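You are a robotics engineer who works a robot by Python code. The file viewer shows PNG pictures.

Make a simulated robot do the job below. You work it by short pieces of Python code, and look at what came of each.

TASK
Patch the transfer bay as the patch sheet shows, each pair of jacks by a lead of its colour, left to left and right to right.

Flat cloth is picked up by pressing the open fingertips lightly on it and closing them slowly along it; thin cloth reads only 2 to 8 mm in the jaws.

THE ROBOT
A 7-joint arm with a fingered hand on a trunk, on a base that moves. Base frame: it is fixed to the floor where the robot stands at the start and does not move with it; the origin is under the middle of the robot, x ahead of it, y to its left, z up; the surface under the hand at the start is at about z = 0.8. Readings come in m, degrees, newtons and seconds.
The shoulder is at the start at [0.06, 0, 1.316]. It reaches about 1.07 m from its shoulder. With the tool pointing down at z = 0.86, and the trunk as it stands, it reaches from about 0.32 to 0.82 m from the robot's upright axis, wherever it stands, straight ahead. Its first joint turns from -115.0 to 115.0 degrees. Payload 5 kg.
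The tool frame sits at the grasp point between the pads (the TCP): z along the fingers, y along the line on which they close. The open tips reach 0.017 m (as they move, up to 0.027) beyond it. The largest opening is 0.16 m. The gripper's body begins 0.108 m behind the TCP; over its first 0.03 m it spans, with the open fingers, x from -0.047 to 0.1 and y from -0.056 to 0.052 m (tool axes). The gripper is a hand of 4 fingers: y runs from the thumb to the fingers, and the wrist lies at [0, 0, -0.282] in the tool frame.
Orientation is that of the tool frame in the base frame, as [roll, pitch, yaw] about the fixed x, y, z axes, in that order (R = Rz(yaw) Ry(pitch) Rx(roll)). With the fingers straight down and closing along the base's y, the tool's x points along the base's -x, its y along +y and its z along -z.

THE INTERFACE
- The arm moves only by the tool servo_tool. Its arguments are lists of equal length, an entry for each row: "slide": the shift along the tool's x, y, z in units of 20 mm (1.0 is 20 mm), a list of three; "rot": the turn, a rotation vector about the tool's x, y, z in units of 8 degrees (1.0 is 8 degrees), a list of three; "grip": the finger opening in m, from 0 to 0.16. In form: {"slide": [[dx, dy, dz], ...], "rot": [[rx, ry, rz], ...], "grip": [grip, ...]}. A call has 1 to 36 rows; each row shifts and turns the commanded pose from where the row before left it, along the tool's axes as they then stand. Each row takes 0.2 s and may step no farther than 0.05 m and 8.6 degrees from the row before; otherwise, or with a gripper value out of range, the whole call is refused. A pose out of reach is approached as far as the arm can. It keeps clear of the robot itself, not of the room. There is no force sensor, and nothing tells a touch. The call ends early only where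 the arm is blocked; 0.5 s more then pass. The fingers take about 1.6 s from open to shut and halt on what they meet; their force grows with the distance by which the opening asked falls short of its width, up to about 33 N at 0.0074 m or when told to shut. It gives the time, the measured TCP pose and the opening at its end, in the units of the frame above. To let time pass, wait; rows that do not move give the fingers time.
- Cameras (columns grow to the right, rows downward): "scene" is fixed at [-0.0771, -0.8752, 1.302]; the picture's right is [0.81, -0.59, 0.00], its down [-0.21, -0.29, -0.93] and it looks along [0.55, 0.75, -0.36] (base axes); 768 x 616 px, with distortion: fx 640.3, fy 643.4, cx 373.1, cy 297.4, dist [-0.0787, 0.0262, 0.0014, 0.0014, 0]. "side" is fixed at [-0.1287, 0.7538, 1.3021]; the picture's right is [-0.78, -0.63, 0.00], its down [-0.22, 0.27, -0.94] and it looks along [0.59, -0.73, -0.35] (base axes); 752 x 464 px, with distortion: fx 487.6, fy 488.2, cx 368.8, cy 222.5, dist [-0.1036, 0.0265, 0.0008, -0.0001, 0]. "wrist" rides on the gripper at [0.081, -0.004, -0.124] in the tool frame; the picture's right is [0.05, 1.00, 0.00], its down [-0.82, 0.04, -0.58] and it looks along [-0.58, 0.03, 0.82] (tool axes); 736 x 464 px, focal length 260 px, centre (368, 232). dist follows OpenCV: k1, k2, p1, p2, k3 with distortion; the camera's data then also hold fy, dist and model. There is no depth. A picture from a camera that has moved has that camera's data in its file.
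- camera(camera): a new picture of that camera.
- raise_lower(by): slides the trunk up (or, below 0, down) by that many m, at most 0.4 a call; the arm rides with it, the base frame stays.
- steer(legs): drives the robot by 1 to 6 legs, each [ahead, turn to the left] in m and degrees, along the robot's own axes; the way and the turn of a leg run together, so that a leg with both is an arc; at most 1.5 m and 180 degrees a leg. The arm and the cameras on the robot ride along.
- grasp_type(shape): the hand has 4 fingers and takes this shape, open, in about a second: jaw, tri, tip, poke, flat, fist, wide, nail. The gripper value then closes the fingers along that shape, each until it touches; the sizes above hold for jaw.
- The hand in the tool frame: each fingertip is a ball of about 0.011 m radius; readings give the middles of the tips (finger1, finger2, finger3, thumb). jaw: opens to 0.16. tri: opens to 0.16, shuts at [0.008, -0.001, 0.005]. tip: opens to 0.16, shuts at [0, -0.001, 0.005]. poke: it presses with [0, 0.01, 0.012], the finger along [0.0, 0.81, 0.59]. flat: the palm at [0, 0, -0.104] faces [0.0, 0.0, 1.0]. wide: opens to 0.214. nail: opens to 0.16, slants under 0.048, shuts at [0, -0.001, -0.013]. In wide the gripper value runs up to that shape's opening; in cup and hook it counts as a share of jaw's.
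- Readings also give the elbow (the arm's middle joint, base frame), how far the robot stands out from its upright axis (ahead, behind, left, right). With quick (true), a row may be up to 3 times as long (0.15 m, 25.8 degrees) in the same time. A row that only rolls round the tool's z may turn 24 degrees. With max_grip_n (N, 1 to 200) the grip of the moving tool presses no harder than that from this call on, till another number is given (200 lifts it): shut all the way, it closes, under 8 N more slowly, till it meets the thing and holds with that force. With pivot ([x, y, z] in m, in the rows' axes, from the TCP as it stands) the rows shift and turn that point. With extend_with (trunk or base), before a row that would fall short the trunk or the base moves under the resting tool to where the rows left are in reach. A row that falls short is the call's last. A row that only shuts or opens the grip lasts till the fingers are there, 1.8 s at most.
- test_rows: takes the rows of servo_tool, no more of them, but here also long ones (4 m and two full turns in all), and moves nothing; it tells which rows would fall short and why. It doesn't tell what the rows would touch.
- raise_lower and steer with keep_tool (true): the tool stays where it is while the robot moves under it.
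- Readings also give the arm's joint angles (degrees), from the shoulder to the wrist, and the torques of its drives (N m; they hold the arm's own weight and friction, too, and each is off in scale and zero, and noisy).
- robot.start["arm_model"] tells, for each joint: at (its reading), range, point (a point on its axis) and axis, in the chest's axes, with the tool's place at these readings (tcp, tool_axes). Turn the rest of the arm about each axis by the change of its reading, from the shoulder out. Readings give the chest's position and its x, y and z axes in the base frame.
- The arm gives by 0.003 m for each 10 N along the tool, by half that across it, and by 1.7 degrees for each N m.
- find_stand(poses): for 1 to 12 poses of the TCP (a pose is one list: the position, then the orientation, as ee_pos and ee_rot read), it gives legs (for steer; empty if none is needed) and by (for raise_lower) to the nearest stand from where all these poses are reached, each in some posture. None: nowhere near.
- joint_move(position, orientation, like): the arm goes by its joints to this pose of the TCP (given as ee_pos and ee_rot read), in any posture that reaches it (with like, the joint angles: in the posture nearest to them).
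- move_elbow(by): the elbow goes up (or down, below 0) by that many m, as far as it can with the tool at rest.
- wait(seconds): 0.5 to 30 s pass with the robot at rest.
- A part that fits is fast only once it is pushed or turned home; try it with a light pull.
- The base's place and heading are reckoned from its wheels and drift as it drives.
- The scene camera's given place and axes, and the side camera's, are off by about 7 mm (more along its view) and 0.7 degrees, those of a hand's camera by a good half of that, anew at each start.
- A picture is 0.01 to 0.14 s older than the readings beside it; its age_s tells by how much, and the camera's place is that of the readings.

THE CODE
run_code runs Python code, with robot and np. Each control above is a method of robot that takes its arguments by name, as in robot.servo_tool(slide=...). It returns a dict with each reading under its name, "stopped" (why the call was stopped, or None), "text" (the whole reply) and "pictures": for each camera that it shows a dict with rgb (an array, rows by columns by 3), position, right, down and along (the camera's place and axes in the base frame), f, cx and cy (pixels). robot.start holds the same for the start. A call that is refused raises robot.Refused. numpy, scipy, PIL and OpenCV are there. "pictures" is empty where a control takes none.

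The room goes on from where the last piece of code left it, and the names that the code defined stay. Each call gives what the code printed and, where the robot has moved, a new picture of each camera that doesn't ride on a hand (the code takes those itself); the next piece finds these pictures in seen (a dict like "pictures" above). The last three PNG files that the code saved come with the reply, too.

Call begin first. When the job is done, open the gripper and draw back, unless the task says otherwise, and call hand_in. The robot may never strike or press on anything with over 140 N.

Request:
begin()

```text
The code runs in /workdir/runs/start0.
time: 0.0
ee_pos: [0.3485, -0.3724, 1.2053]
ee_rot: [-179.9, 0.0, 180.0]
grip_width: 0.1602
shape: jaw
fingertips: [[0.03, 0.0902, 0.0069], [0.0005, 0.0899, 0.0064], [-0.0292, 0.0899, 0.007], [-0.0004, -0.0918, 0.0035]]
joint angles: [88.4, 17.2, 41.7, 112.0, -31.6, 65.3, -147.9]
joint torques: [0.75, -15.51, 3.0, -8.74, 0.15, 0.31, 0.06]
elbow: [0.0896, -0.1421, 1.6781]
trunk travel left (down, up): [-0.925, 0.065]
robot x, y, heading: [-0.0009, 0.0011, 0.1]
stands out: [0.415, 0.302, 0.345, 0.481]
chest position: [-0.0007, -0.0013, 1.3146]
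chest axes: [[1.0, 0.0, 0.0], [0.0, 1.0, 0.0001], [0.0, -0.0001, 1.0]]
at 0 s; pictures: scene, side
```

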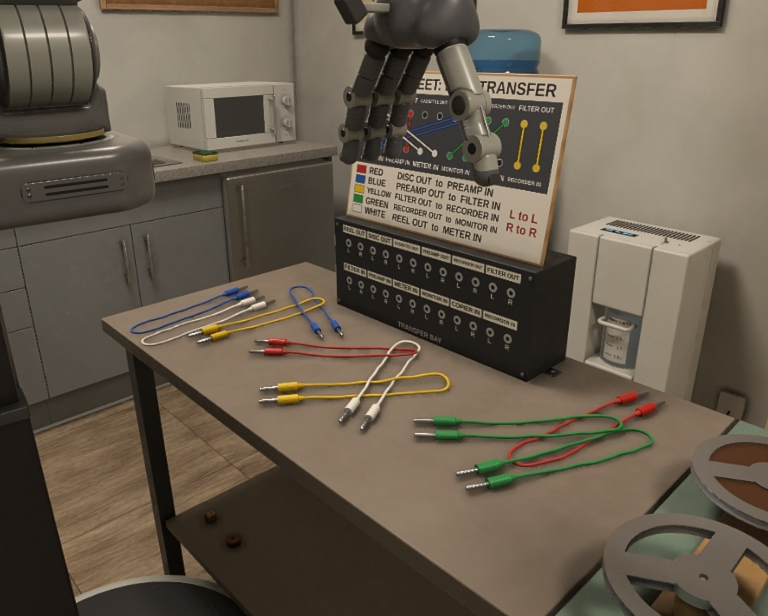

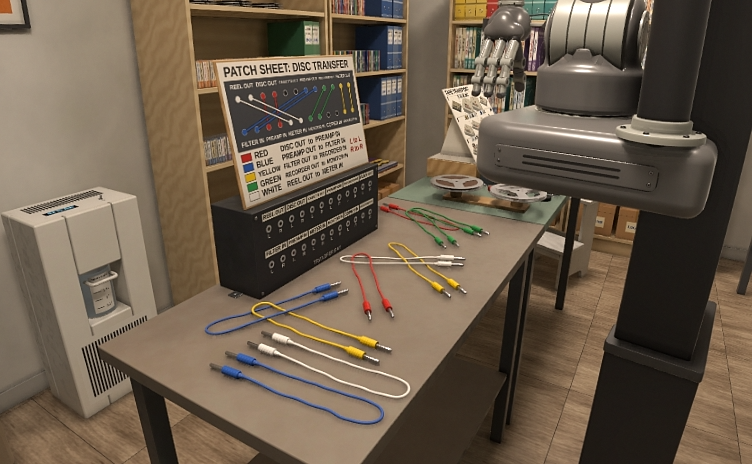

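```python
import numpy as np, cv2, json
from PIL import Image
s=robot.start
for k,v in s.items():
    if k not in('pictures','text'): print(k,v)
for k,p in s['pictures'].items():
    print(k,{a:b for a,b in p.items() if a!='rgb'})
r=robot.camera(camera='wrist')
p=r['pictures']['wrist']
print({a:b for a,b in p.items() if a!='rgb'})
Image.fromarray(p['rgb']).save('w.png')
im=Image.fromarray(s['pictures']['scene']['rgb']).crop((320,60,600,390)).resize((1120,1320),Image.LANCZOS);im.save('a.png')
im=Image.fromarray(s['pictures']['side']['rgb']).crop((200,45,400,305)).resize((1000,1300),Image.LANCZOS);im.save('b.png')
```

```text
stopped None
time 0.0
ee_pos [0.3485, -0.3724, 1.2053]
ee_rot [-179.9, 0.0, 180.0]
grip_width 0.1602
shape jaw
fingertips [[0.03, 0.0902, 0.0069], [0.0005, 0.0899, 0.0064], [-0.0292, 0.0899, 0.007], [-0.0004, -0.0918, 0.0035]]
joint angles [88.4, 17.2, 41.7, 112.0, -31.6, 65.3, -147.9]
joint torques [0.75, -15.51, 3.0, -8.74, 0.15, 0.31, 0.06]
elbow [0.0896, -0.1421, 1.6781]
trunk travel left (down, up) [-0.925, 0.065]
robot x, y, heading [-0.0009, 0.0011, 0.1]
stands out [0.415, 0.302, 0.345, 0.481]
chest position [-0.0007, -0.0013, 1.3146]
chest axes [[1.0, 0.0, 0.0], [0.0, 1.0, 0.0001], [0.0, -0.0001, 1.0]]
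arm_model {'at': [88.36, 17.17, 41.66, 112.04, -31.57, 65.35, -147.87], 'range': [[-112.0, 112.0], [-18.0, 155.0], [-147.0, 147.0], [2.0, 147.0], [-164.0, 164.0], [-164.0, 164.0], [-172.0, 172.0]], 'point': [[0.06, 0.0001, -0.0999], [0.06, 0.0001, 0.0001], [0.061, -0.0342, 0.111], [0.0903, -0.1415, 0.361], [0.1803, -0.2297, 0.3219], [0.3491, -0.3722, 0.1715], [0.3491, -0.3723, 0.1015]], 'axis': [[0.0, -0.0001, -1.0], [0.9996, 0.0286, 0.0], [0.0084, -0.295, 0.9555], [0.7286, 0.6562, 0.1962], [0.6317, -0.5331, -0.5629], [0.7334, 0.4596, -0.5009], [-0.0005, -0.0007, -1.0]], 'slides': [False, False, False, False, False, False, False], 'tcp': [0.349, -0.3724, -0.1103], 'tool_axes': [[-1.0, 0.0007, 0.0005], [0.0007, 1.0, -0.0007], [-0.0005, -0.0007, -1.0]]}
scene {'position': array([-0.0771, -0.8752,  1.302 ]), 'right': array([ 0.8082, -0.5888,  0.    ]), 'down': array([-0.2137, -0.2933, -0.9319]), 'along': array([ 0.5487,  0.7532, -0.3628]), 'f': 640.3, 'cx': 373.1, 'cy': 297.4, 'fy': 643.4, 'dist': array([-0.0787,  0.0262,  0.0014,  0.0014,  0.    ]), 'model': 'radial', 'age_s': 0.116}
wrist {'position': array([ 0.2681, -0.3757,  1.3289]), 'right': array([-0.0508,  0.9987, -0.0014]), 'down': array([0.8158, 0.0423, 0.5767]), 'along': array([ 0.5761,  0.0282, -0.8169]), 'f': 259.8, 'cx': 368.0, 'cy': 232.0, 'age_s': 0.11}
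side {'position': array([-0.1287,  0.7538,  1.3021]), 'right': array([-0.7795, -0.6264,  0.    ]), 'down': array([-0.2171,  0.2701, -0.938 ]), 'along': array([ 0.5876, -0.7312, -0.3466]), 'f': 487.6, 'cx': 368.8, 'cy': 222.5, 'fy': 488.2, 'dist': array([-1.036e-01,  2.650e-02,  8.000e-04, -1.000e-04,  0.000e+00]), 'model': 'radial', 'age_s': 0.119}
{'position': array([ 0.2681, -0.3757,  1.3289]), 'right': array([-0.0508,  0.9987, -0.0014]), 'down': array([0.8158, 0.0423, 0.5767]), 'along': array([ 0.5761,  0.0282, -0.8169]), 'f': 259.8, 'cx': 368.0, 'cy': 232.0, 'age_s': 0.11}
at 0 s; pictures: w.png, a.png, b.png
```

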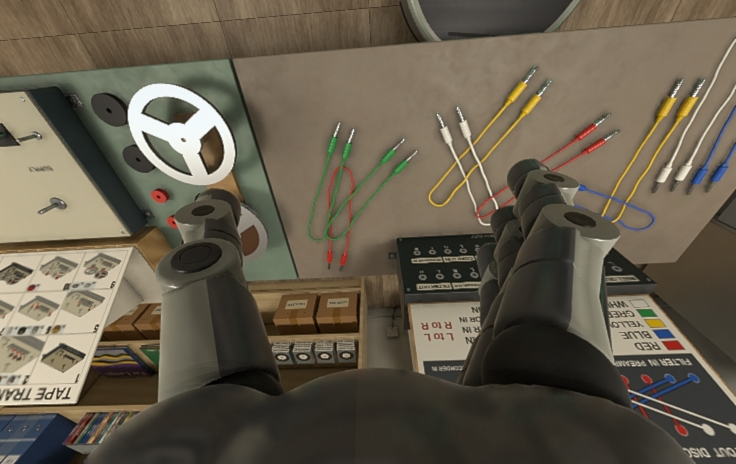

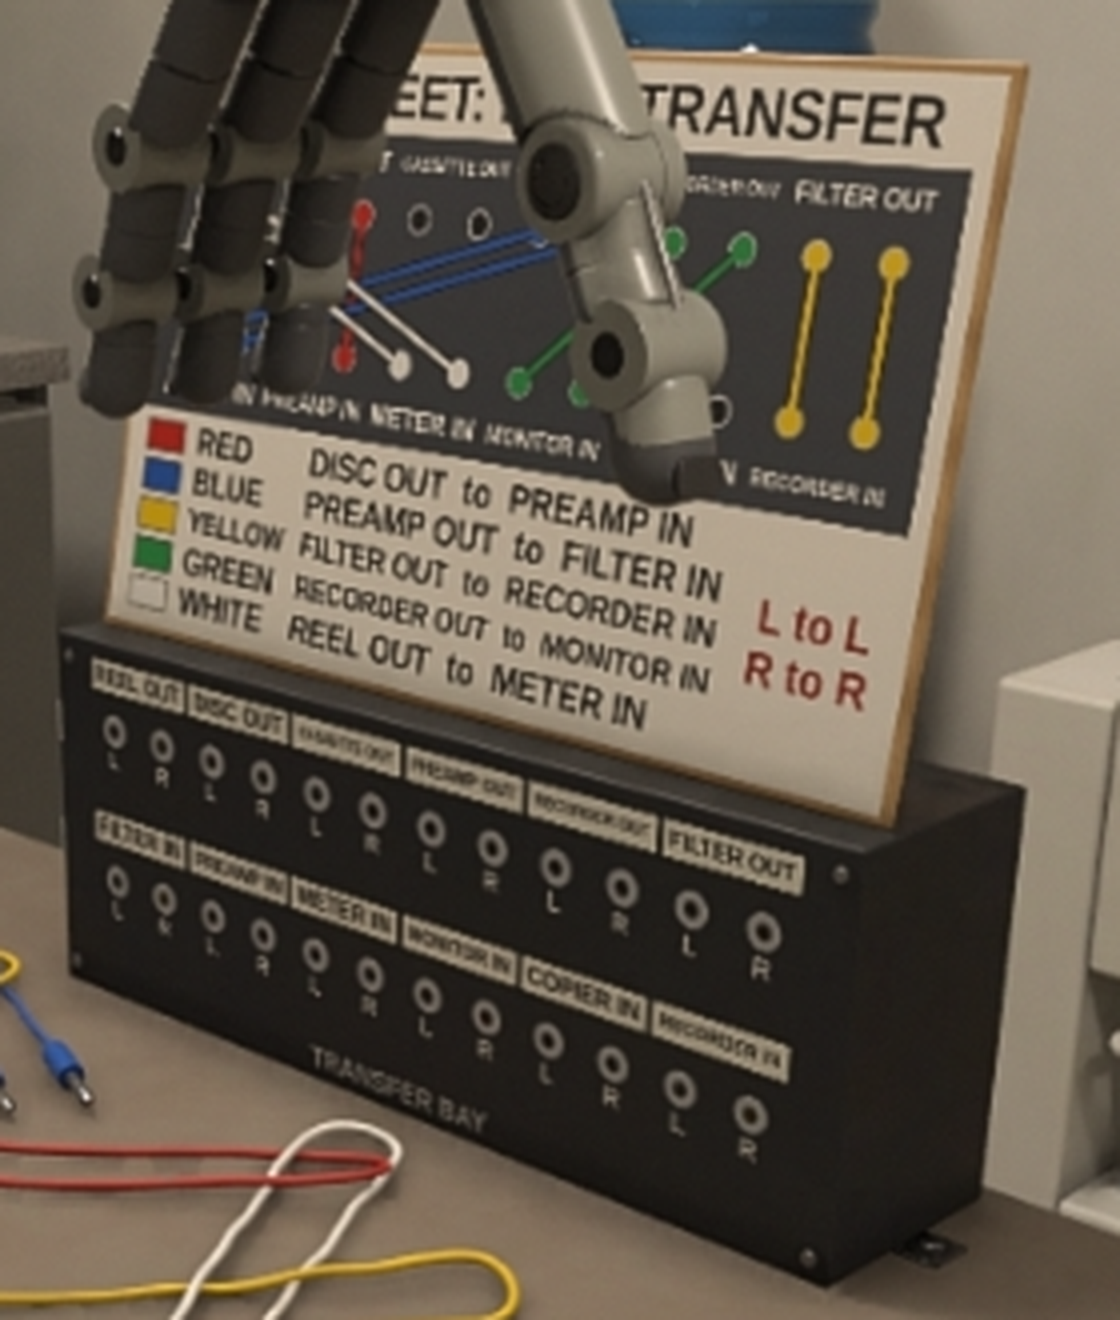

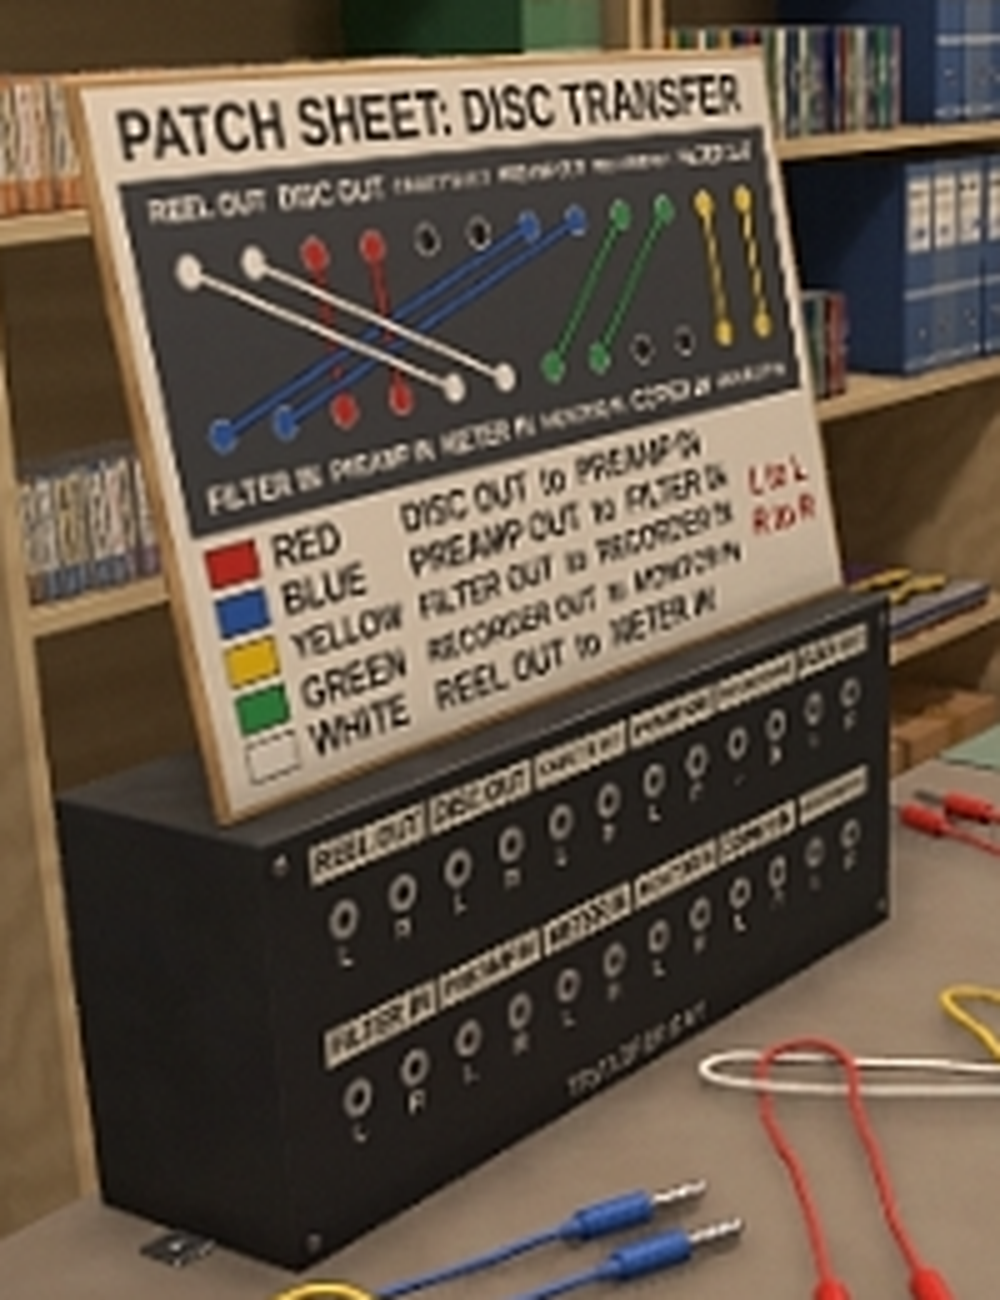

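```python
from scipy.spatial.transform import Rotation as Rot
from scipy.optimize import least_squares
np.set_printoptions(precision=4,suppress=True,linewidth=160)
def camR(p): return np.array([p['right'],p['down'],p['along']],float)
def Kmat(p): return np.array([[p['f'],0,p['cx']],[0,p.get('fy',p['f']),p['cy']],[0,0,1.]])
def ray(p,uv):
    d=np.array(p.get('dist',np.zeros(5)),float)
    x=cv2.undistortPoints(np.array([[uv]],float),Kmat(p),d)[0,0]
    v=camR(p).T@np.array([x[0],x[1],1.]); return np.array(p['position'],float),v/np.linalg.norm(v)
def proj(p,X):
    X=np.atleast_2d(np.array(X,float)); Xc=(X-p['position'])@camR(p).T
    d=np.array(p.get('dist',np.zeros(5)),float)
    return cv2.projectPoints(Xc,np.zeros(3),np.zeros(3),Kmat(p),d)[0][:,0]
def onz(p,uv,z):
    o,v=ray(p,uv); return o+v*(z-o[2])/v[2]
def tri(obs):
    A=np.zeros((3,3));b=np.zeros(3)
    rs=[ray(p,uv) for p,uv in obs]
    for o,v in rs:
        M=np.eye(3)-np.outer(v,v);A+=M;b+=M@o
    X=np.linalg.solve(A,b)
    return X,[np.linalg.norm(np.cross(X-o,v)) for o,v in rs]
S0=s['pictures']['scene'];D0=s['pictures']['side'];W0=p
a=lambda x,y:(320+x/4-.375,60+y/4-.375); b=lambda x,y:(200+x/5-.4,45+y/5-.4)
for n,u,v in [('T1',a(114,731),b(343,917)),('T12',a(763,931),b(850,692)),('B1',a(118,881),b(358,1097)),('B12',a(750,1113),b(850,836)),('T6',a(372,809),b(608,801)),('botL',a(70,975),b(305,1268)),('botR',a(825,1287),b(888,918)),('topR',a(860,852),b(888,597)),('sheetTR',a(1028,66),b(760,50))]:
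    print(n,*tri([(S0,u),(D0,v)]))
for n,u,v in [('red1',(273,343),(367,307)),('red2',(273,352),(386,303)),('yel',(288,387),(453,284)),('blu',(316,327),(321,288))]:
    print(n,*tri([(S0,u),(D0,v)]))
Image.fromarray(S0['rgb']).crop((100,260,700,520)).resize((1800,780),Image.LANCZOS).save('a.png')
Image.fromarray(D0['rgb']).crop((180,190,520,440)).resize((1360,1000),Image.LANCZOS).save('b.png')
```

```text
T1 [0.6143 0.1567 0.9416] [np.float64(0.004522383313585163), np.float64(0.004522383313585149)]
T12 [ 0.6615 -0.2351  0.9438] [np.float64(0.003852458346167282), np.float64(0.0038524583461674246)]
B1 [0.6148 0.1559 0.8609] [np.float64(0.0035522786945553038), np.float64(0.0035522786945555037)]
B12 [ 0.6621 -0.2354  0.863 ] [np.float64(0.002589501729206834), np.float64(0.002589501729206659)]
T6 [ 0.6355 -0.0213  0.9426] [np.float64(0.0035597816711348583), np.float64(0.0035597816711349295)]
botL [0.6097 0.1952 0.7976] [np.float64(0.003622718583392579), np.float64(0.0036227185833926645)]
botR [ 0.668  -0.2782  0.8001] [np.float64(0.003159782056632832), np.float64(0.003159782056632633)]
topR [ 0.6671 -0.2751  0.9874] [np.float64(0.004170921362199075), np.float64(0.004170921362198533)]
sheetTR [ 0.7424 -0.2585  1.2727] [np.float64(0.004583287293871535), np.float64(0.004583287293871796)]
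red1 [0.4038 0.0916 0.8034] [np.float64(0.0058775691080280535), np.float64(0.005877569108028174)]
red2 [0.3843 0.0553 0.8043] [np.float64(0.004957462696593219), np.float64(0.004957462696593267)]
yel [ 0.3238 -0.0972  0.8138] [np.float64(0.004833111676084858), np.float64(0.004833111676084873)]
blu [0.5101 0.1078 0.8096] [np.float64(0.013613783947429138), np.float64(0.013613783947428985)]
at 0 s; pictures: a.png, b.png
```

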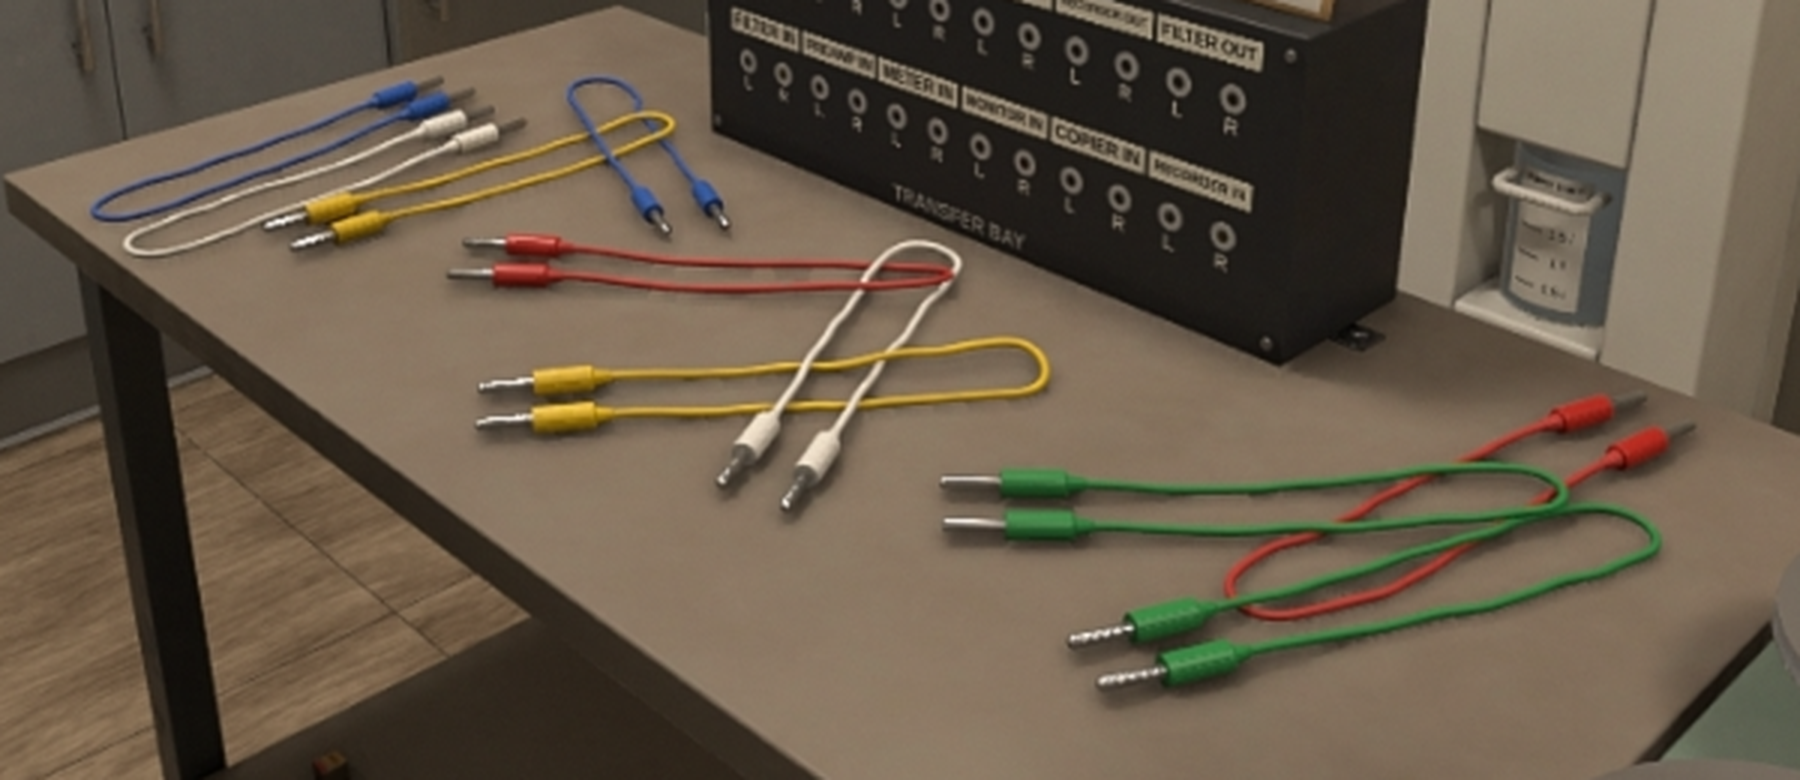

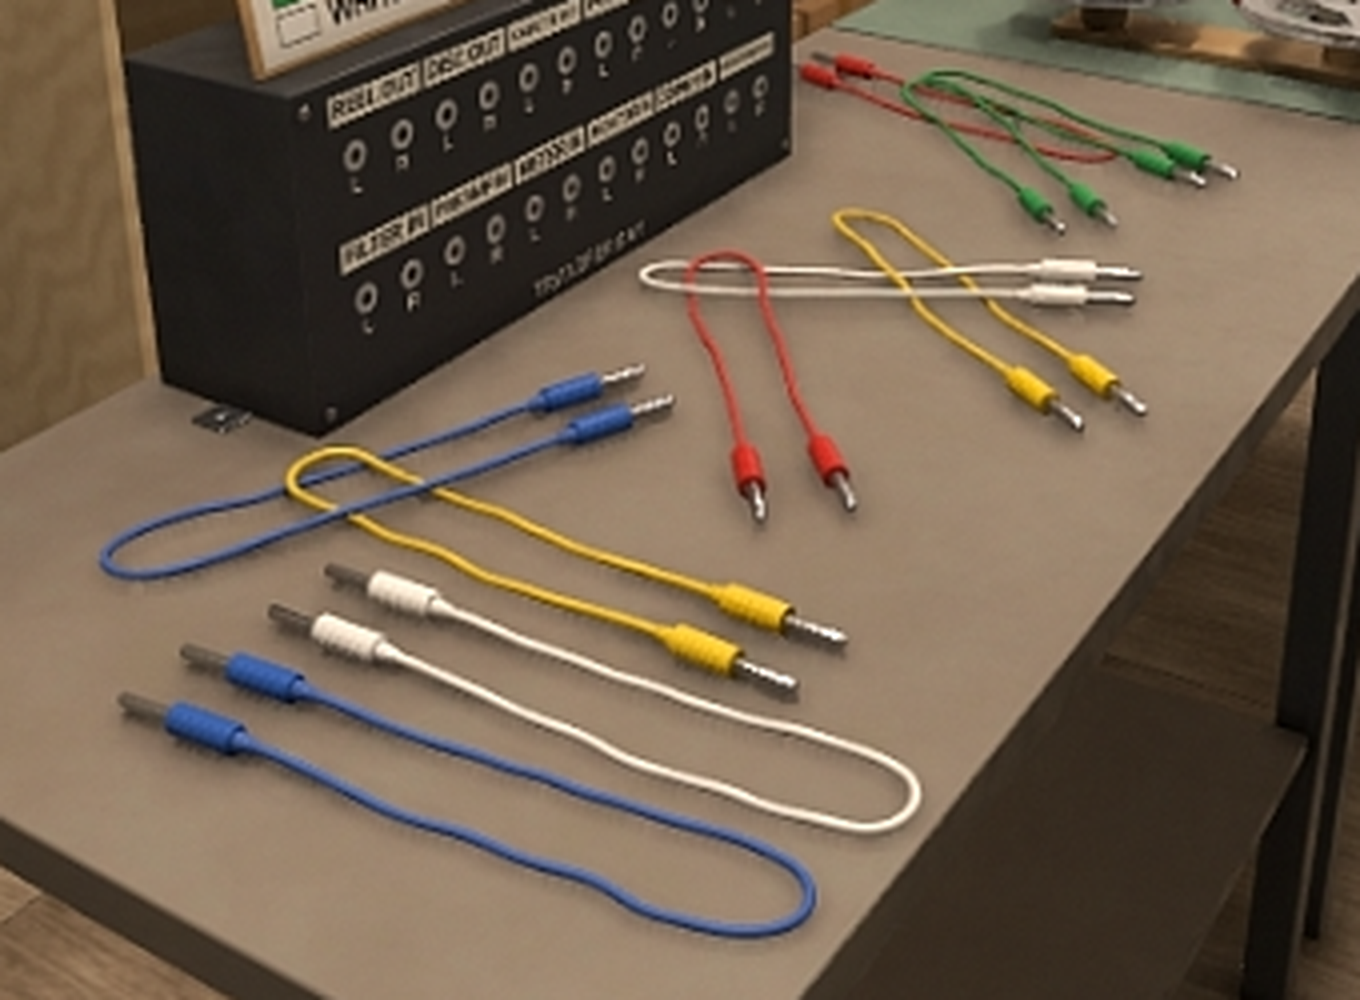

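```python
import time, pickle
ST={'r':s,'grip':0.16}
def upd(r):
    ST['r']=r
    if r.get('stopped'): print('STOPPED:',r['stopped'])
    return r
def pose():
    r=ST['r']; return np.array(r['ee_pos'],float),Rot.from_euler('xyz',r['ee_rot'],degrees=True).as_matrix()
def rows_to(p0,R0,p1,R1,g,step=0.03,astep=7.5,n=None):
    rv=Rot.from_matrix(R0.T@R1).as_rotvec()
    if n is None: n=int(max(1,np.ceil(np.linalg.norm(p1-p0)/step),np.ceil(np.degrees(np.linalg.norm(rv))/astep)))
    sl=[];ro=[];R=R0.copy()
    for i in range(n):
        sl.append((R.T@(p1-p0)/n/0.02).tolist()); ro.append((np.degrees(rv)/n/8).tolist())
        R=R@Rot.from_rotvec(rv/n).as_matrix()
    return sl,ro,[float(g)]*n
def run_rows(sl,ro,gr,**kw):
    r=None
    for i in range(0,len(sl),36):
        r=upd(robot.servo_tool(slide=sl[i:i+36],rot=ro[i:i+36],grip=gr[i:i+36],**kw))
        if r.get('stopped'): break
    return r
def move(p1,R1=None,g=None,step=0.03,astep=7.5,**kw):
    p0,R0=pose()
    if R1 is None:R1=R0
    if g is not None: ST['grip']=g
    return run_rows(*rows_to(p0,R0,np.array(p1,float),R1,ST['grip'],step,astep),**kw)
def grip(g,n=1,**kw):
    ST['grip']=g
    return upd(robot.servo_tool(slide=[[0,0,0]]*n,rot=[[0,0,0]]*n,grip=[g]*n,**kw))
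def cam(c):
    r=robot.camera(camera=c); return r['pictures'][c]
def st():
    r=ST['r']; print(r['time'],r['ee_pos'],r['ee_rot'],'g',r['grip_width'],'q',r['joint angles'],'ch',r['chest position'])
def crop(p,c,w,h,k):
    rgb=p['rgb'] if isinstance(p,dict) else p
    x0=int(round(c[0]-w/2));y0=int(round(c[1]-h/2))
    return Image.fromarray(rgb).crop((x0,y0,x0+w,y0+h)).resize((int(w*k),int(h*k)),Image.BICUBIC)
def hcat(ims):
    o=Image.new('RGB',(sum(i.width for i in ims),max(i.height for i in ims)));x=0
    for i in ims:o.paste(i,(x,0));x+=i.width
    return o
def vcat(ims):
    o=Image.new('RGB',(max(i.width for i in ims),sum(i.height for i in ims)));y=0
    for i in ims:o.paste(i,(0,y));y+=i.height
    return o
Rdown=np.diag([-1.,1,-1])
r=move([0.45,-0.30,1.05],Rdown);st();print(r['text'])
rowsI=[]
for sh in ['tip','nail']:
    r=upd(robot.grasp_type(shape=sh));print(sh,r['grip_width'],r['fingertips'])
    for g in [0.04,0.015,0.0]:
        r=grip(g);print(g,r['grip_width'],r['fingertips'])
        if g==0.015:
            c1=cam('scene');c2=cam('side');c3=cam('wrist')
            P=pose()[0]+[0,0,0.07]
            rowsI.append(hcat([crop(c1,proj(c1,P)[0],260,260,2),crop(c2,proj(c2,P)[0],130,130,4),Image.fromarray(c3['rgb'])]))
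vcat(rowsI).save('a.png')
```

```text
1.9 [0.4498, -0.2993, 1.0487] [-179.8, -0.1, 179.9] g 0.1602 q [64.9, 35.1, 33.2, 113.8, -41.8, 46.2, -114.9] ch [-0.0009, -0.0013, 1.3146]
time: 1.9
ee_pos: [0.4498, -0.2993, 1.0487]
ee_rot: [-179.8, -0.1, 179.9]
grip_width: 0.1602
shape: jaw
fingertips: [[0.0294, 0.0899, 0.0057], [-0.0003, 0.0898, 0.0061], [-0.0299, 0.0903, 0.0059], [-0.0004, -0.0918, 0.0035]]
joint angles: [64.9, 35.1, 33.2, 113.8, -41.8, 46.2, -114.9]
joint torques: [1.22, -20.71, 4.72, -6.03, 0.29, 0.16, 0.03]
elbow: [0.1871, -0.2165, 1.6128]
joints allow a turn about the tool's z of: [360.0, -70.0]
trunk travel left (down, up): [-0.925, 0.065]
robot x, y, heading: [-0.0009, 0.0011, 0.1]
stands out: [0.512, 0.302, 0.345, 0.407]
chest position: [-0.0009, -0.0013, 1.3146]
chest axes: [[1.0, 0.0, 0.0002], [0.0, 1.0, 0.0001], [-0.0002, -0.0001, 1.0]]
tip 0.1602 [[0.0297, 0.1243, -0.0145], [-0.0003, 0.0898, 0.0061], [-0.0298, 0.1242, -0.0144], [0.0002, -0.0925, 0.004]]
0.04 0.0403 [[0.0303, 0.1238, -0.0156], [-0.0004, 0.0298, 0.0061], [-0.0301, 0.1232, -0.0153], [0.0007, -0.0334, 0.0041]]
0.015 0.0136 [[0.0302, 0.1249, -0.0143], [-0.0004, 0.0181, 0.0061], [-0.0304, 0.1244, -0.0141], [0.001, -0.0197, 0.0041]]
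0.0 0.0 [[0.0302, 0.1167, -0.0082], [-0.0008, 0.0056, 0.0054], [-0.0303, 0.1206, -0.0112], [0.0003, -0.0114, 0.004]]
nail 0.1588 [[0.0308, 0.1236, -0.0143], [0.0001, 0.0877, 0.0077], [-0.0297, 0.123, -0.0143], [-0.0004, -0.0861, 0.007]]
0.04 0.0322 [[0.0307, 0.1198, -0.0109], [-0.0002, 0.0177, -0.0173], [-0.0301, 0.1212, -0.0115], [-0.0001, -0.0291, -0.0161]]
0.015 0.0152 [[0.0297, 0.1227, -0.0141], [-0.0001, 0.016, -0.0129], [-0.0309, 0.1233, -0.0149], [0.0003, -0.0212, -0.014]]
0.0 0.0 [[0.0295, 0.1234, -0.0146], [-0.0001, 0.0073, -0.0112], [-0.0309, 0.1233, -0.0149], [-0.0003, -0.0105, -0.0137]]
at 14 s; pictures: scene, side, a.png
```

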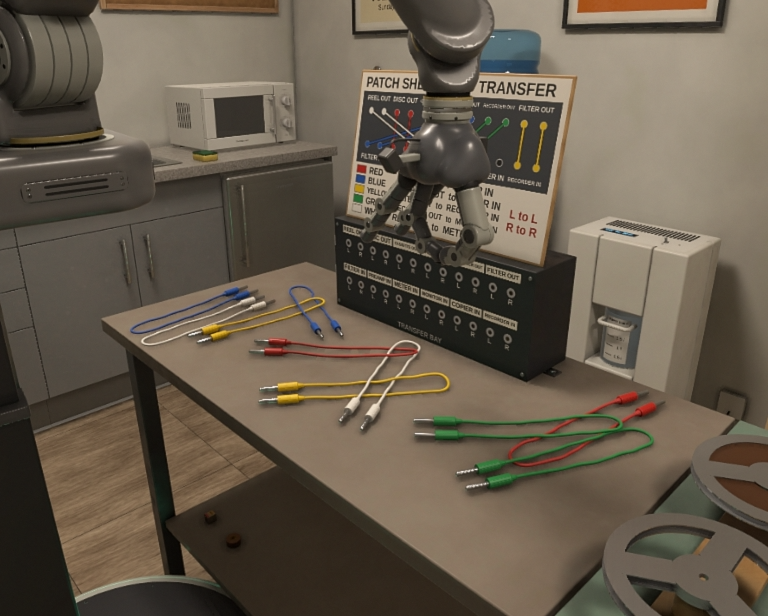

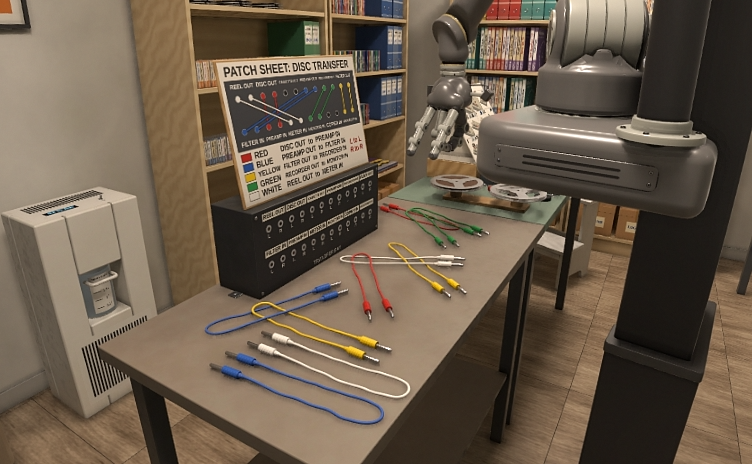

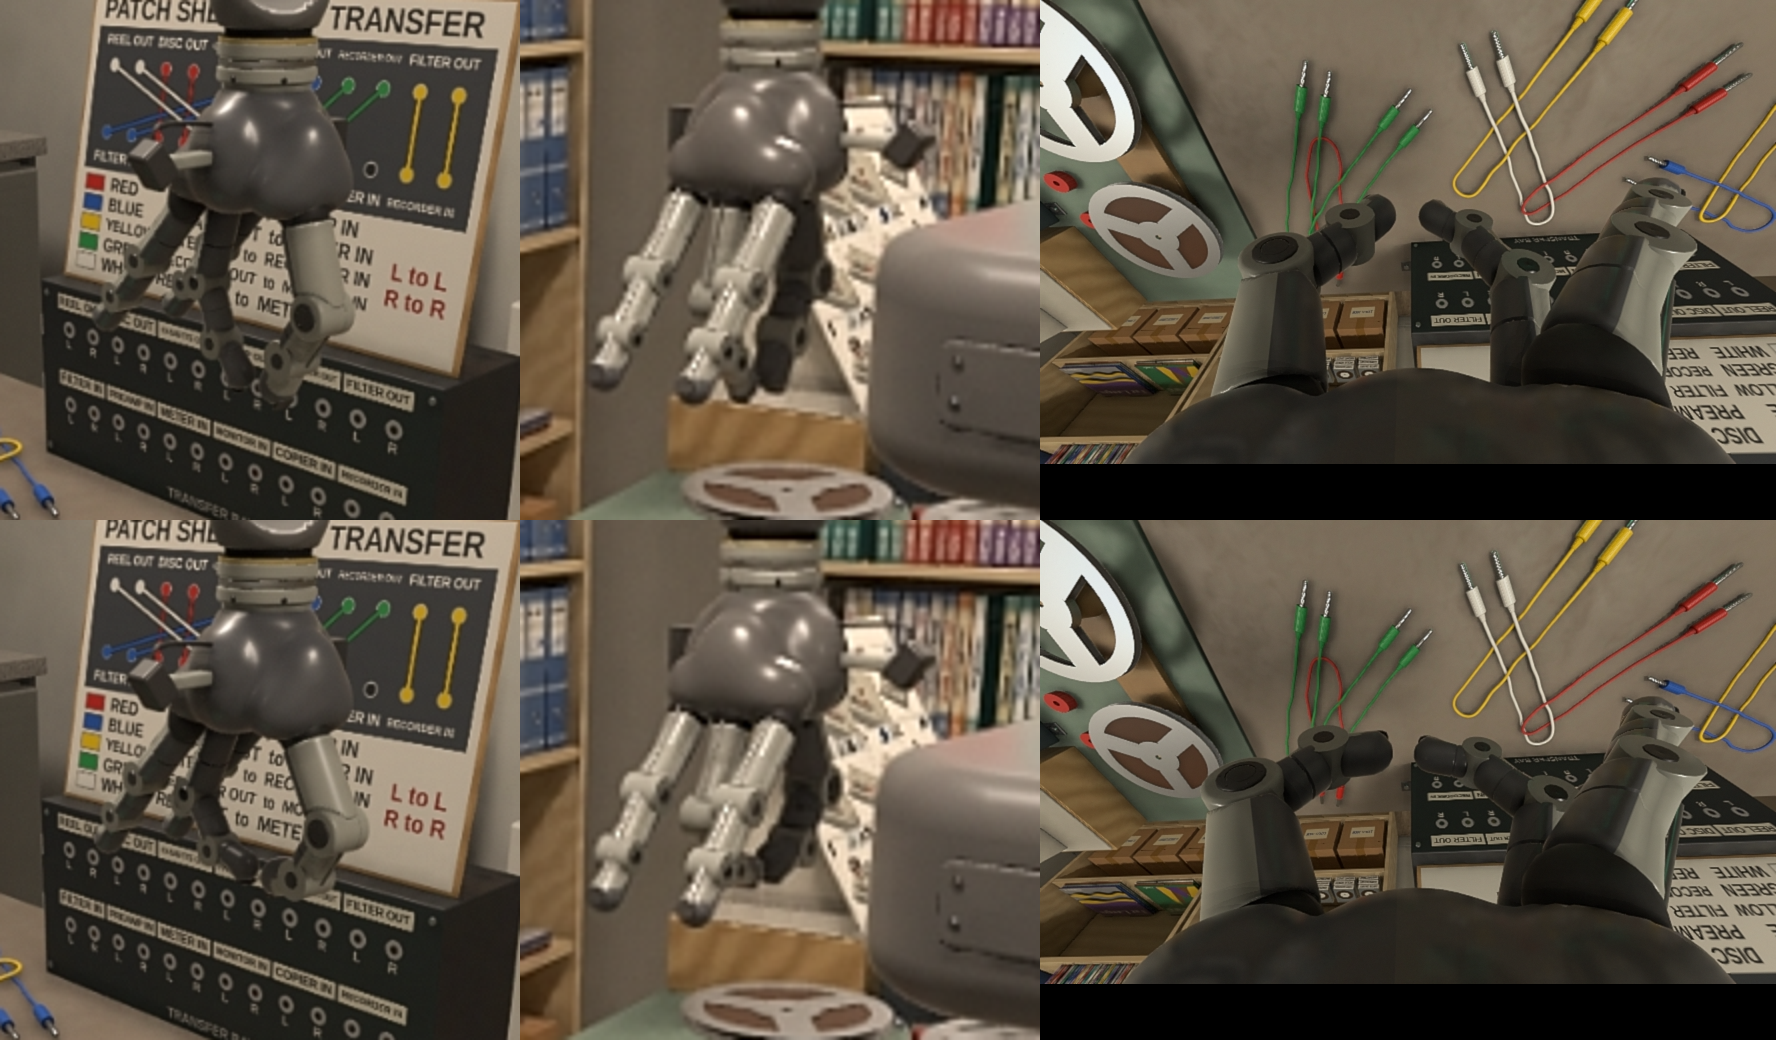

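```python
upd(robot.grasp_type(shape='tip')); grip(0.06)
def Rz(d): return Rot.from_euler('z',d,degrees=True).as_matrix()
def Rx(d): return Rot.from_euler('x',d,degrees=True).as_matrix()
def Ry(d): return Rot.from_euler('y',d,degrees=True).as_matrix()
def Rt(yaw,th,front=False,roll=0):
    t=np.radians(th); z=np.array([np.sin(t),0,-np.cos(t)]); y=np.array([0,-1. if front else 1.,0])
    return Rz(yaw)@Rx(roll)@np.column_stack([np.cross(y,z),y,z])
CAL=[]
def wshot():
    r=robot.camera(camera='wrist'); p=dict(r['pictures']['wrist'])
    if 'ee_pos' in r: upd(r)
    p['tp'],p['tR']=pose(); p['ft']=np.array(ST['r']['fingertips']); p['q']=ST['r']['joint angles']
    return p
print(robot.camera(camera='wrist').keys())
for P,y,th,ro in [([0.56,-0.20,0.93],7,40,0),([0.55,-0.12,0.89],7,40,0),([0.54,-0.03,0.93],7,40,20),([0.53,0.07,0.90],7,40,0),([0.52,0.12,0.94],-10,35,-15),([0.50,-0.02,0.95],25,25,0)]:
    move(P,Rt(y,th,False,ro)); upd(robot.wait(seconds=0.5)); st(); CAL.append(wshot())
vcat([hcat([Image.fromarray(c['rgb']) for c in CAL[i:i+2]]) for i in (0,2,4)]).save('a.png')
for c in CAL: print(c['tR'].T@(c['position']-c['tp']), (camR(c)@c['tR']).ravel())
```

```text
dict_keys(['stopped', 'text', 'taken', 'pictures'])
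20.3 [0.5594, -0.1991, 0.9318] [179.8, 40.0, -173.1] g 0.0598 q [52.9, 51.8, 18.5, 126.1, -28.2, -31.8, -96.6] ch [-0.0007, -0.0012, 1.3146]
21.8 [0.5505, -0.1221, 0.8894] [179.8, 39.9, -173.1] g 0.0598 q [41.6, 57.7, 15.6, 129.9, -9.8, -45.2, -101.2] ch [-0.0007, -0.0013, 1.315]
23.5 [0.5404, -0.0291, 0.9293] [154.8, 37.6, 170.7] g 0.0598 q [52.5, 58.1, 29.0, 133.7, -24.0, -35.5, -88.7] ch [-0.0004, -0.0004, 1.317]
25.2 [0.5296, 0.0708, 0.9006] [-179.9, 39.6, -172.9] g 0.0598 q [18.2, 59.3, 24.1, 137.7, 27.4, -63.3, -101.4] ch [-0.0005, -0.0004, 1.3174]
26.9 [0.5201, 0.1188, 0.9392] [-162.1, 33.5, -179.5] g 0.0598 q [-6.6, 51.3, 27.1, 129.9, 83.1, -64.1, -114.3] ch [0.0007, -0.0007, 1.3147]
29.0 [0.5001, -0.0199, 0.9505] [-179.7, 25.1, -154.9] g 0.0598 q [40.6, 43.1, 29.3, 137.7, 11.1, -17.5, -138.9] ch [0.0007, -0.0004, 1.3143]
[ 0.081  -0.0035 -0.1247] [ 0.0514  0.9987  0.0015 -0.8166  0.0428 -0.5756 -0.5749  0.0283  0.8177]
[ 0.0811 -0.0025 -0.1242] [ 0.0506  0.9988  0.     -0.8152  0.0414 -0.5778 -0.577   0.0291  0.8162]
[ 0.0813 -0.0016 -0.125 ] [ 0.0513  0.9987  0.0012 -0.8165  0.0428 -0.5758 -0.5751  0.0286  0.8176]
[ 0.0795 -0.0043 -0.1247] [ 0.0505  0.9987 -0.0012 -0.8159  0.0405 -0.5767 -0.5759  0.03    0.817 ]
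[ 0.081  -0.0034 -0.1257] [ 0.0495  0.9988  0.001  -0.815   0.041  -0.5779 -0.5773  0.0278  0.8161]
[ 0.08   -0.004  -0.1245] [ 0.0501  0.9987 -0.0007 -0.8153  0.0405 -0.5776 -0.5768  0.0294  0.8163]
at 29 s; pictures: scene, side, a.png
```

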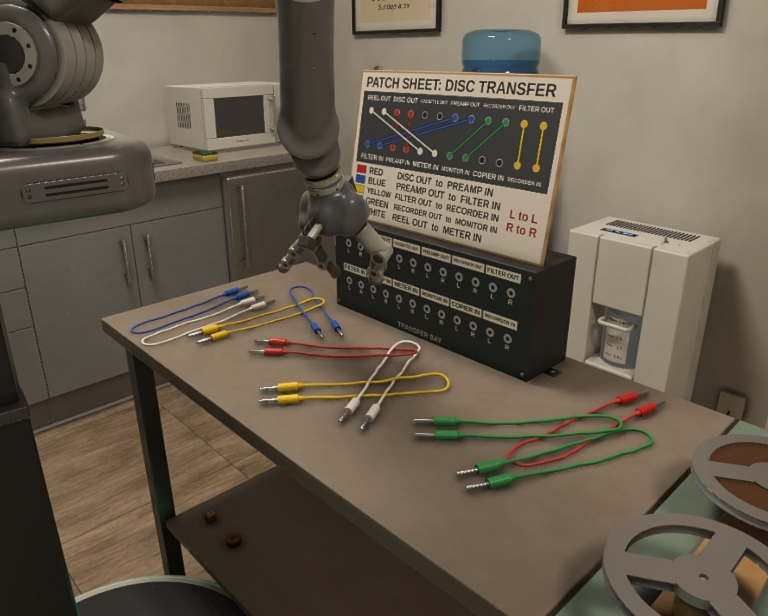

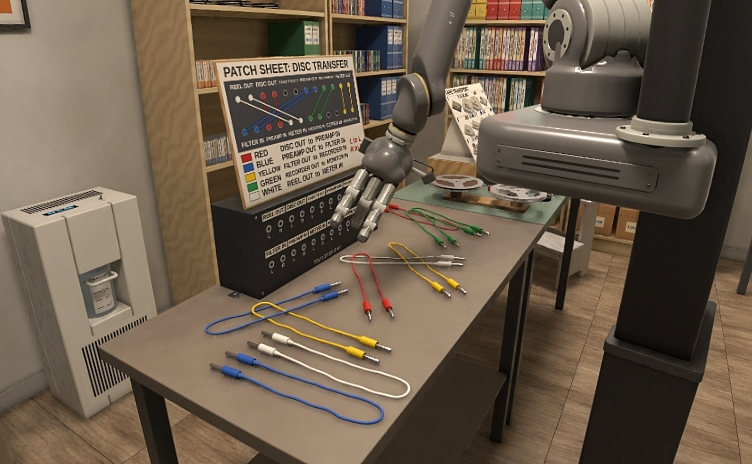

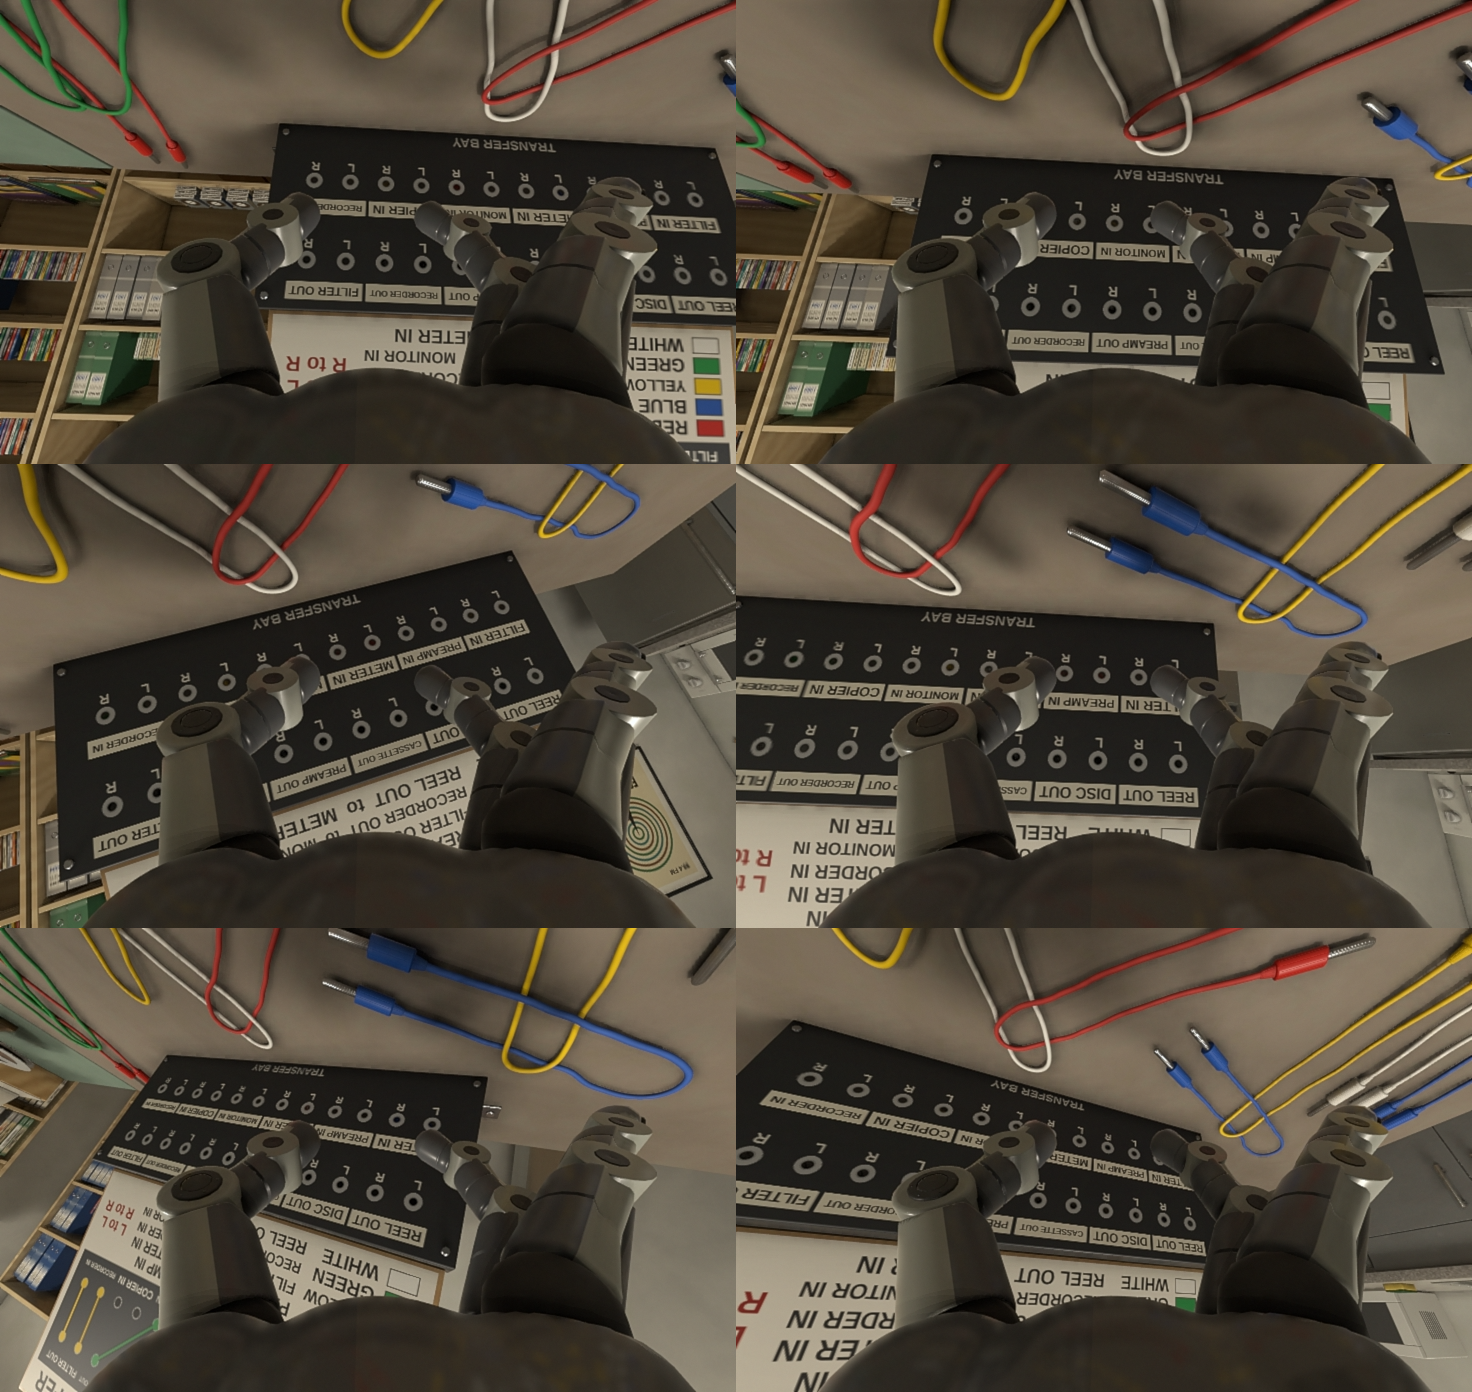

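```python
BAY=np.array([0.638,-0.0395,0.862,6.85,0.036,0.080])
def bayax(B=None):
    B=BAY if B is None else B
    R=Rz(B[3]);return R[:,0],R[:,1],R[:,2]
def jack(name,B=None):
    B=BAY if B is None else B
    n,l,u=bayax(B);i=int(name[1:])
    return B[:3]+l*(6.5-i)*B[4]+u*(B[5] if name[0]=='T' else 0)
JN=[r+str(i) for r in 'TB' for i in range(1,13)]
CORR={'wrist':np.zeros(6),'scene':np.zeros(6),'side':np.zeros(6)}
def fix(p,name,c=None):
    c=CORR[name] if c is None else c
    R=camR(p);U,_,Vt=np.linalg.svd(R);R=U@Vt
    q=dict(p);q['position']=np.array(p['position'])+R.T@c[:3]
    R2=Rot.from_rotvec(c[3:]).as_matrix()@R
    q['right'],q['down'],q['along']=R2;return q
def rect(p,O,e1,e2,w,h,res):
    xs=(np.arange(w)-(w-1)/2)*res;ys=(np.arange(h)-(h-1)/2)*res
    X=O+xs[None,:,None]*e1+ys[:,None,None]*e2
    Xc=(X-p['position'])@camR(p).T
    x=Xc[...,0]/np.maximum(Xc[...,2],1e-3);y=Xc[...,1]/np.maximum(Xc[...,2],1e-3)
    if 'dist' in p:
        k1,k2,p1,p2,k3=p['dist'];r2=x*x+y*y;f=1+k1*r2+k2*r2*r2+k3*r2**3
        x,y=x*f+2*p1*x*y+p2*(r2+2*x*x),y*f+p1*(r2+2*y*y)+2*p2*x*y
    return cv2.remap(p['rgb'],(x*p['f']+p['cx']).astype(np.float32),(y*p.get('fy',p['f'])+p['cy']).astype(np.float32),cv2.INTER_CUBIC)
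res=0.00025
yy,xx=np.mgrid[-40:41,-40:41]*res;rr=np.hypot(xx,yy)
TPL=cv2.GaussianBlur(((rr>0.0037)&(rr<0.0075)).astype(np.float32),(0,0),2.5)
def ringfind(p,J,rad=0.012):
    n,l,u=bayax();m=int(rad/res);N=81+2*m
    im=rect(p,J,-l,-u,N,N,res).astype(np.float32).mean(2)
    cc=cv2.matchTemplate(im,TPL,cv2.TM_CCOEFF_NORMED);_,v,_,(x,y)=cv2.minMaxLoc(cc)
    if not(0<x<2*m and 0<y<2*m): return None,0
    dx=.5*(cc[y,x-1]-cc[y,x+1])/(cc[y,x-1]-2*cc[y,x]+cc[y,x+1]);dy=.5*(cc[y-1,x]-cc[y+1,x])/(cc[y-1,x]-2*cc[y,x]+cc[y+1,x])
    return J-l*(x+dx-m)*res-u*(y+dy-m)*res,v
def collect(pics,rad,thr=0.8):
    obs=[]
    for k,(nm,p) in enumerate(pics):
        q=fix(p,nm)
        for j in JN:
            X,v=ringfind(q,jack(j),rad)
            if v>thr: obs.append((k,j,proj(q,X)[0],v))
    return obs
PICS=[('wrist',c) for c in CAL]+[('scene',S0),('side',D0)]
def adjust(obs,pics):
    global BAY
    ks=sorted(set(o[0] for o in obs))
    def f(x,show=False):
        B=x[:6];C={'wrist':x[6:12],'scene':x[12:18],'side':x[18:24]};out=[]
        for k in ks:
            nm,p=pics[k];o=[q for q in obs if q[0]==k]
            e=proj(fix(p,nm,C[nm]),[jack(q[1],B) for q in o])-np.array([q[2] for q in o])
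            if show: print(k,nm,len(o),e.mean(0),e.std(0))
            out.append(e.ravel()/0.4)
        out+= [x[6:9]/0.004,x[9:12]/0.007,x[12:15]/0.007,x[15:18]/0.012,x[18:21]/0.007,x[21:24]/0.012]
        return np.concatenate(out)
    x0=np.concatenate([BAY,CORR['wrist'],CORR['scene'],CORR['side']])
    x=least_squares(f,x0,loss='soft_l1',x_scale=np.r_[.001,.001,.001,.1,.001,.001,[.001]*18]).x
    f(x,True);BAY=x[:6];CORR.update(wrist=x[6:12],scene=x[12:18],side=x[18:24]);print(BAY,CORR)
obs=collect(PICS,0.014,0.7);adjust(obs,PICS)
obs=collect(PICS,0.004,0.78);adjust(obs,PICS)
n,l,u=bayax()
vcat([Image.fromarray(rect(fix(p,nm),BAY[:3]+u*0.04,-l,-u,1600,480,0.0003)) for nm,p in (PICS[1],PICS[3],PICS[6])]).save('a.png')
```

```text
0 wrist 15 [0.1118 0.0819] [0.1333 0.0444]
1 wrist 12 [-0.0989  0.5013] [0.3672 0.2415]
2 wrist 18 [-0.0577 -0.2651] [0.9228 0.3091]
3 wrist 19 [-0.0658 -0.2427] [0.324 0.267]
4 wrist 22 [0.1122 0.3807] [0.3086 0.1499]
5 wrist 18 [ 0.0953 -0.3449] [0.66   0.2309]
6 scene 24 [-0.0002 -0.0002] [0.0286 0.0583]
7 side 24 [0.0011 0.0002] [0.0662 0.0382]
[ 0.6311 -0.0437  0.869   6.7983  0.0359  0.08  ] {'wrist': array([ 0.0013,  0.0044, -0.01  ,  0.0078,  0.0049,  0.0046]), 'scene': array([-0.0015, -0.0039, -0.011 , -0.0033,  0.0006, -0.0065]), 'side': array([ 0.0005, -0.0032,  0.0031,  0.0013, -0.0071, -0.0048])}
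0 wrist 15 [0.1444 0.1019] [0.1411 0.0386]
1 wrist 10 [-0.2439  0.5365] [0.1208 0.204 ]
2 wrist 17 [-0.0497 -0.2648] [0.9382 0.2972]
3 wrist 18 [-0.0789 -0.2406] [0.3362 0.2571]
4 wrist 21 [0.118  0.3857] [0.2772 0.1657]
5 wrist 17 [ 0.0996 -0.3392] [0.63   0.2142]
6 scene 24 [-0.0002 -0.0003] [0.0289 0.0567]
7 side 22 [0.0012 0.0002] [0.0576 0.0399]
[ 0.631  -0.0436  0.8689  6.7879  0.0359  0.0799] {'wrist': array([ 0.0015,  0.0043, -0.01  ,  0.0079,  0.005 ,  0.0046]), 'scene': array([-0.0015, -0.0036, -0.0106, -0.0034,  0.0007, -0.0065]), 'side': array([-0.0001, -0.0032,  0.0032,  0.0013, -0.0075, -0.0046])}
at 29 s; pictures: a.png
```

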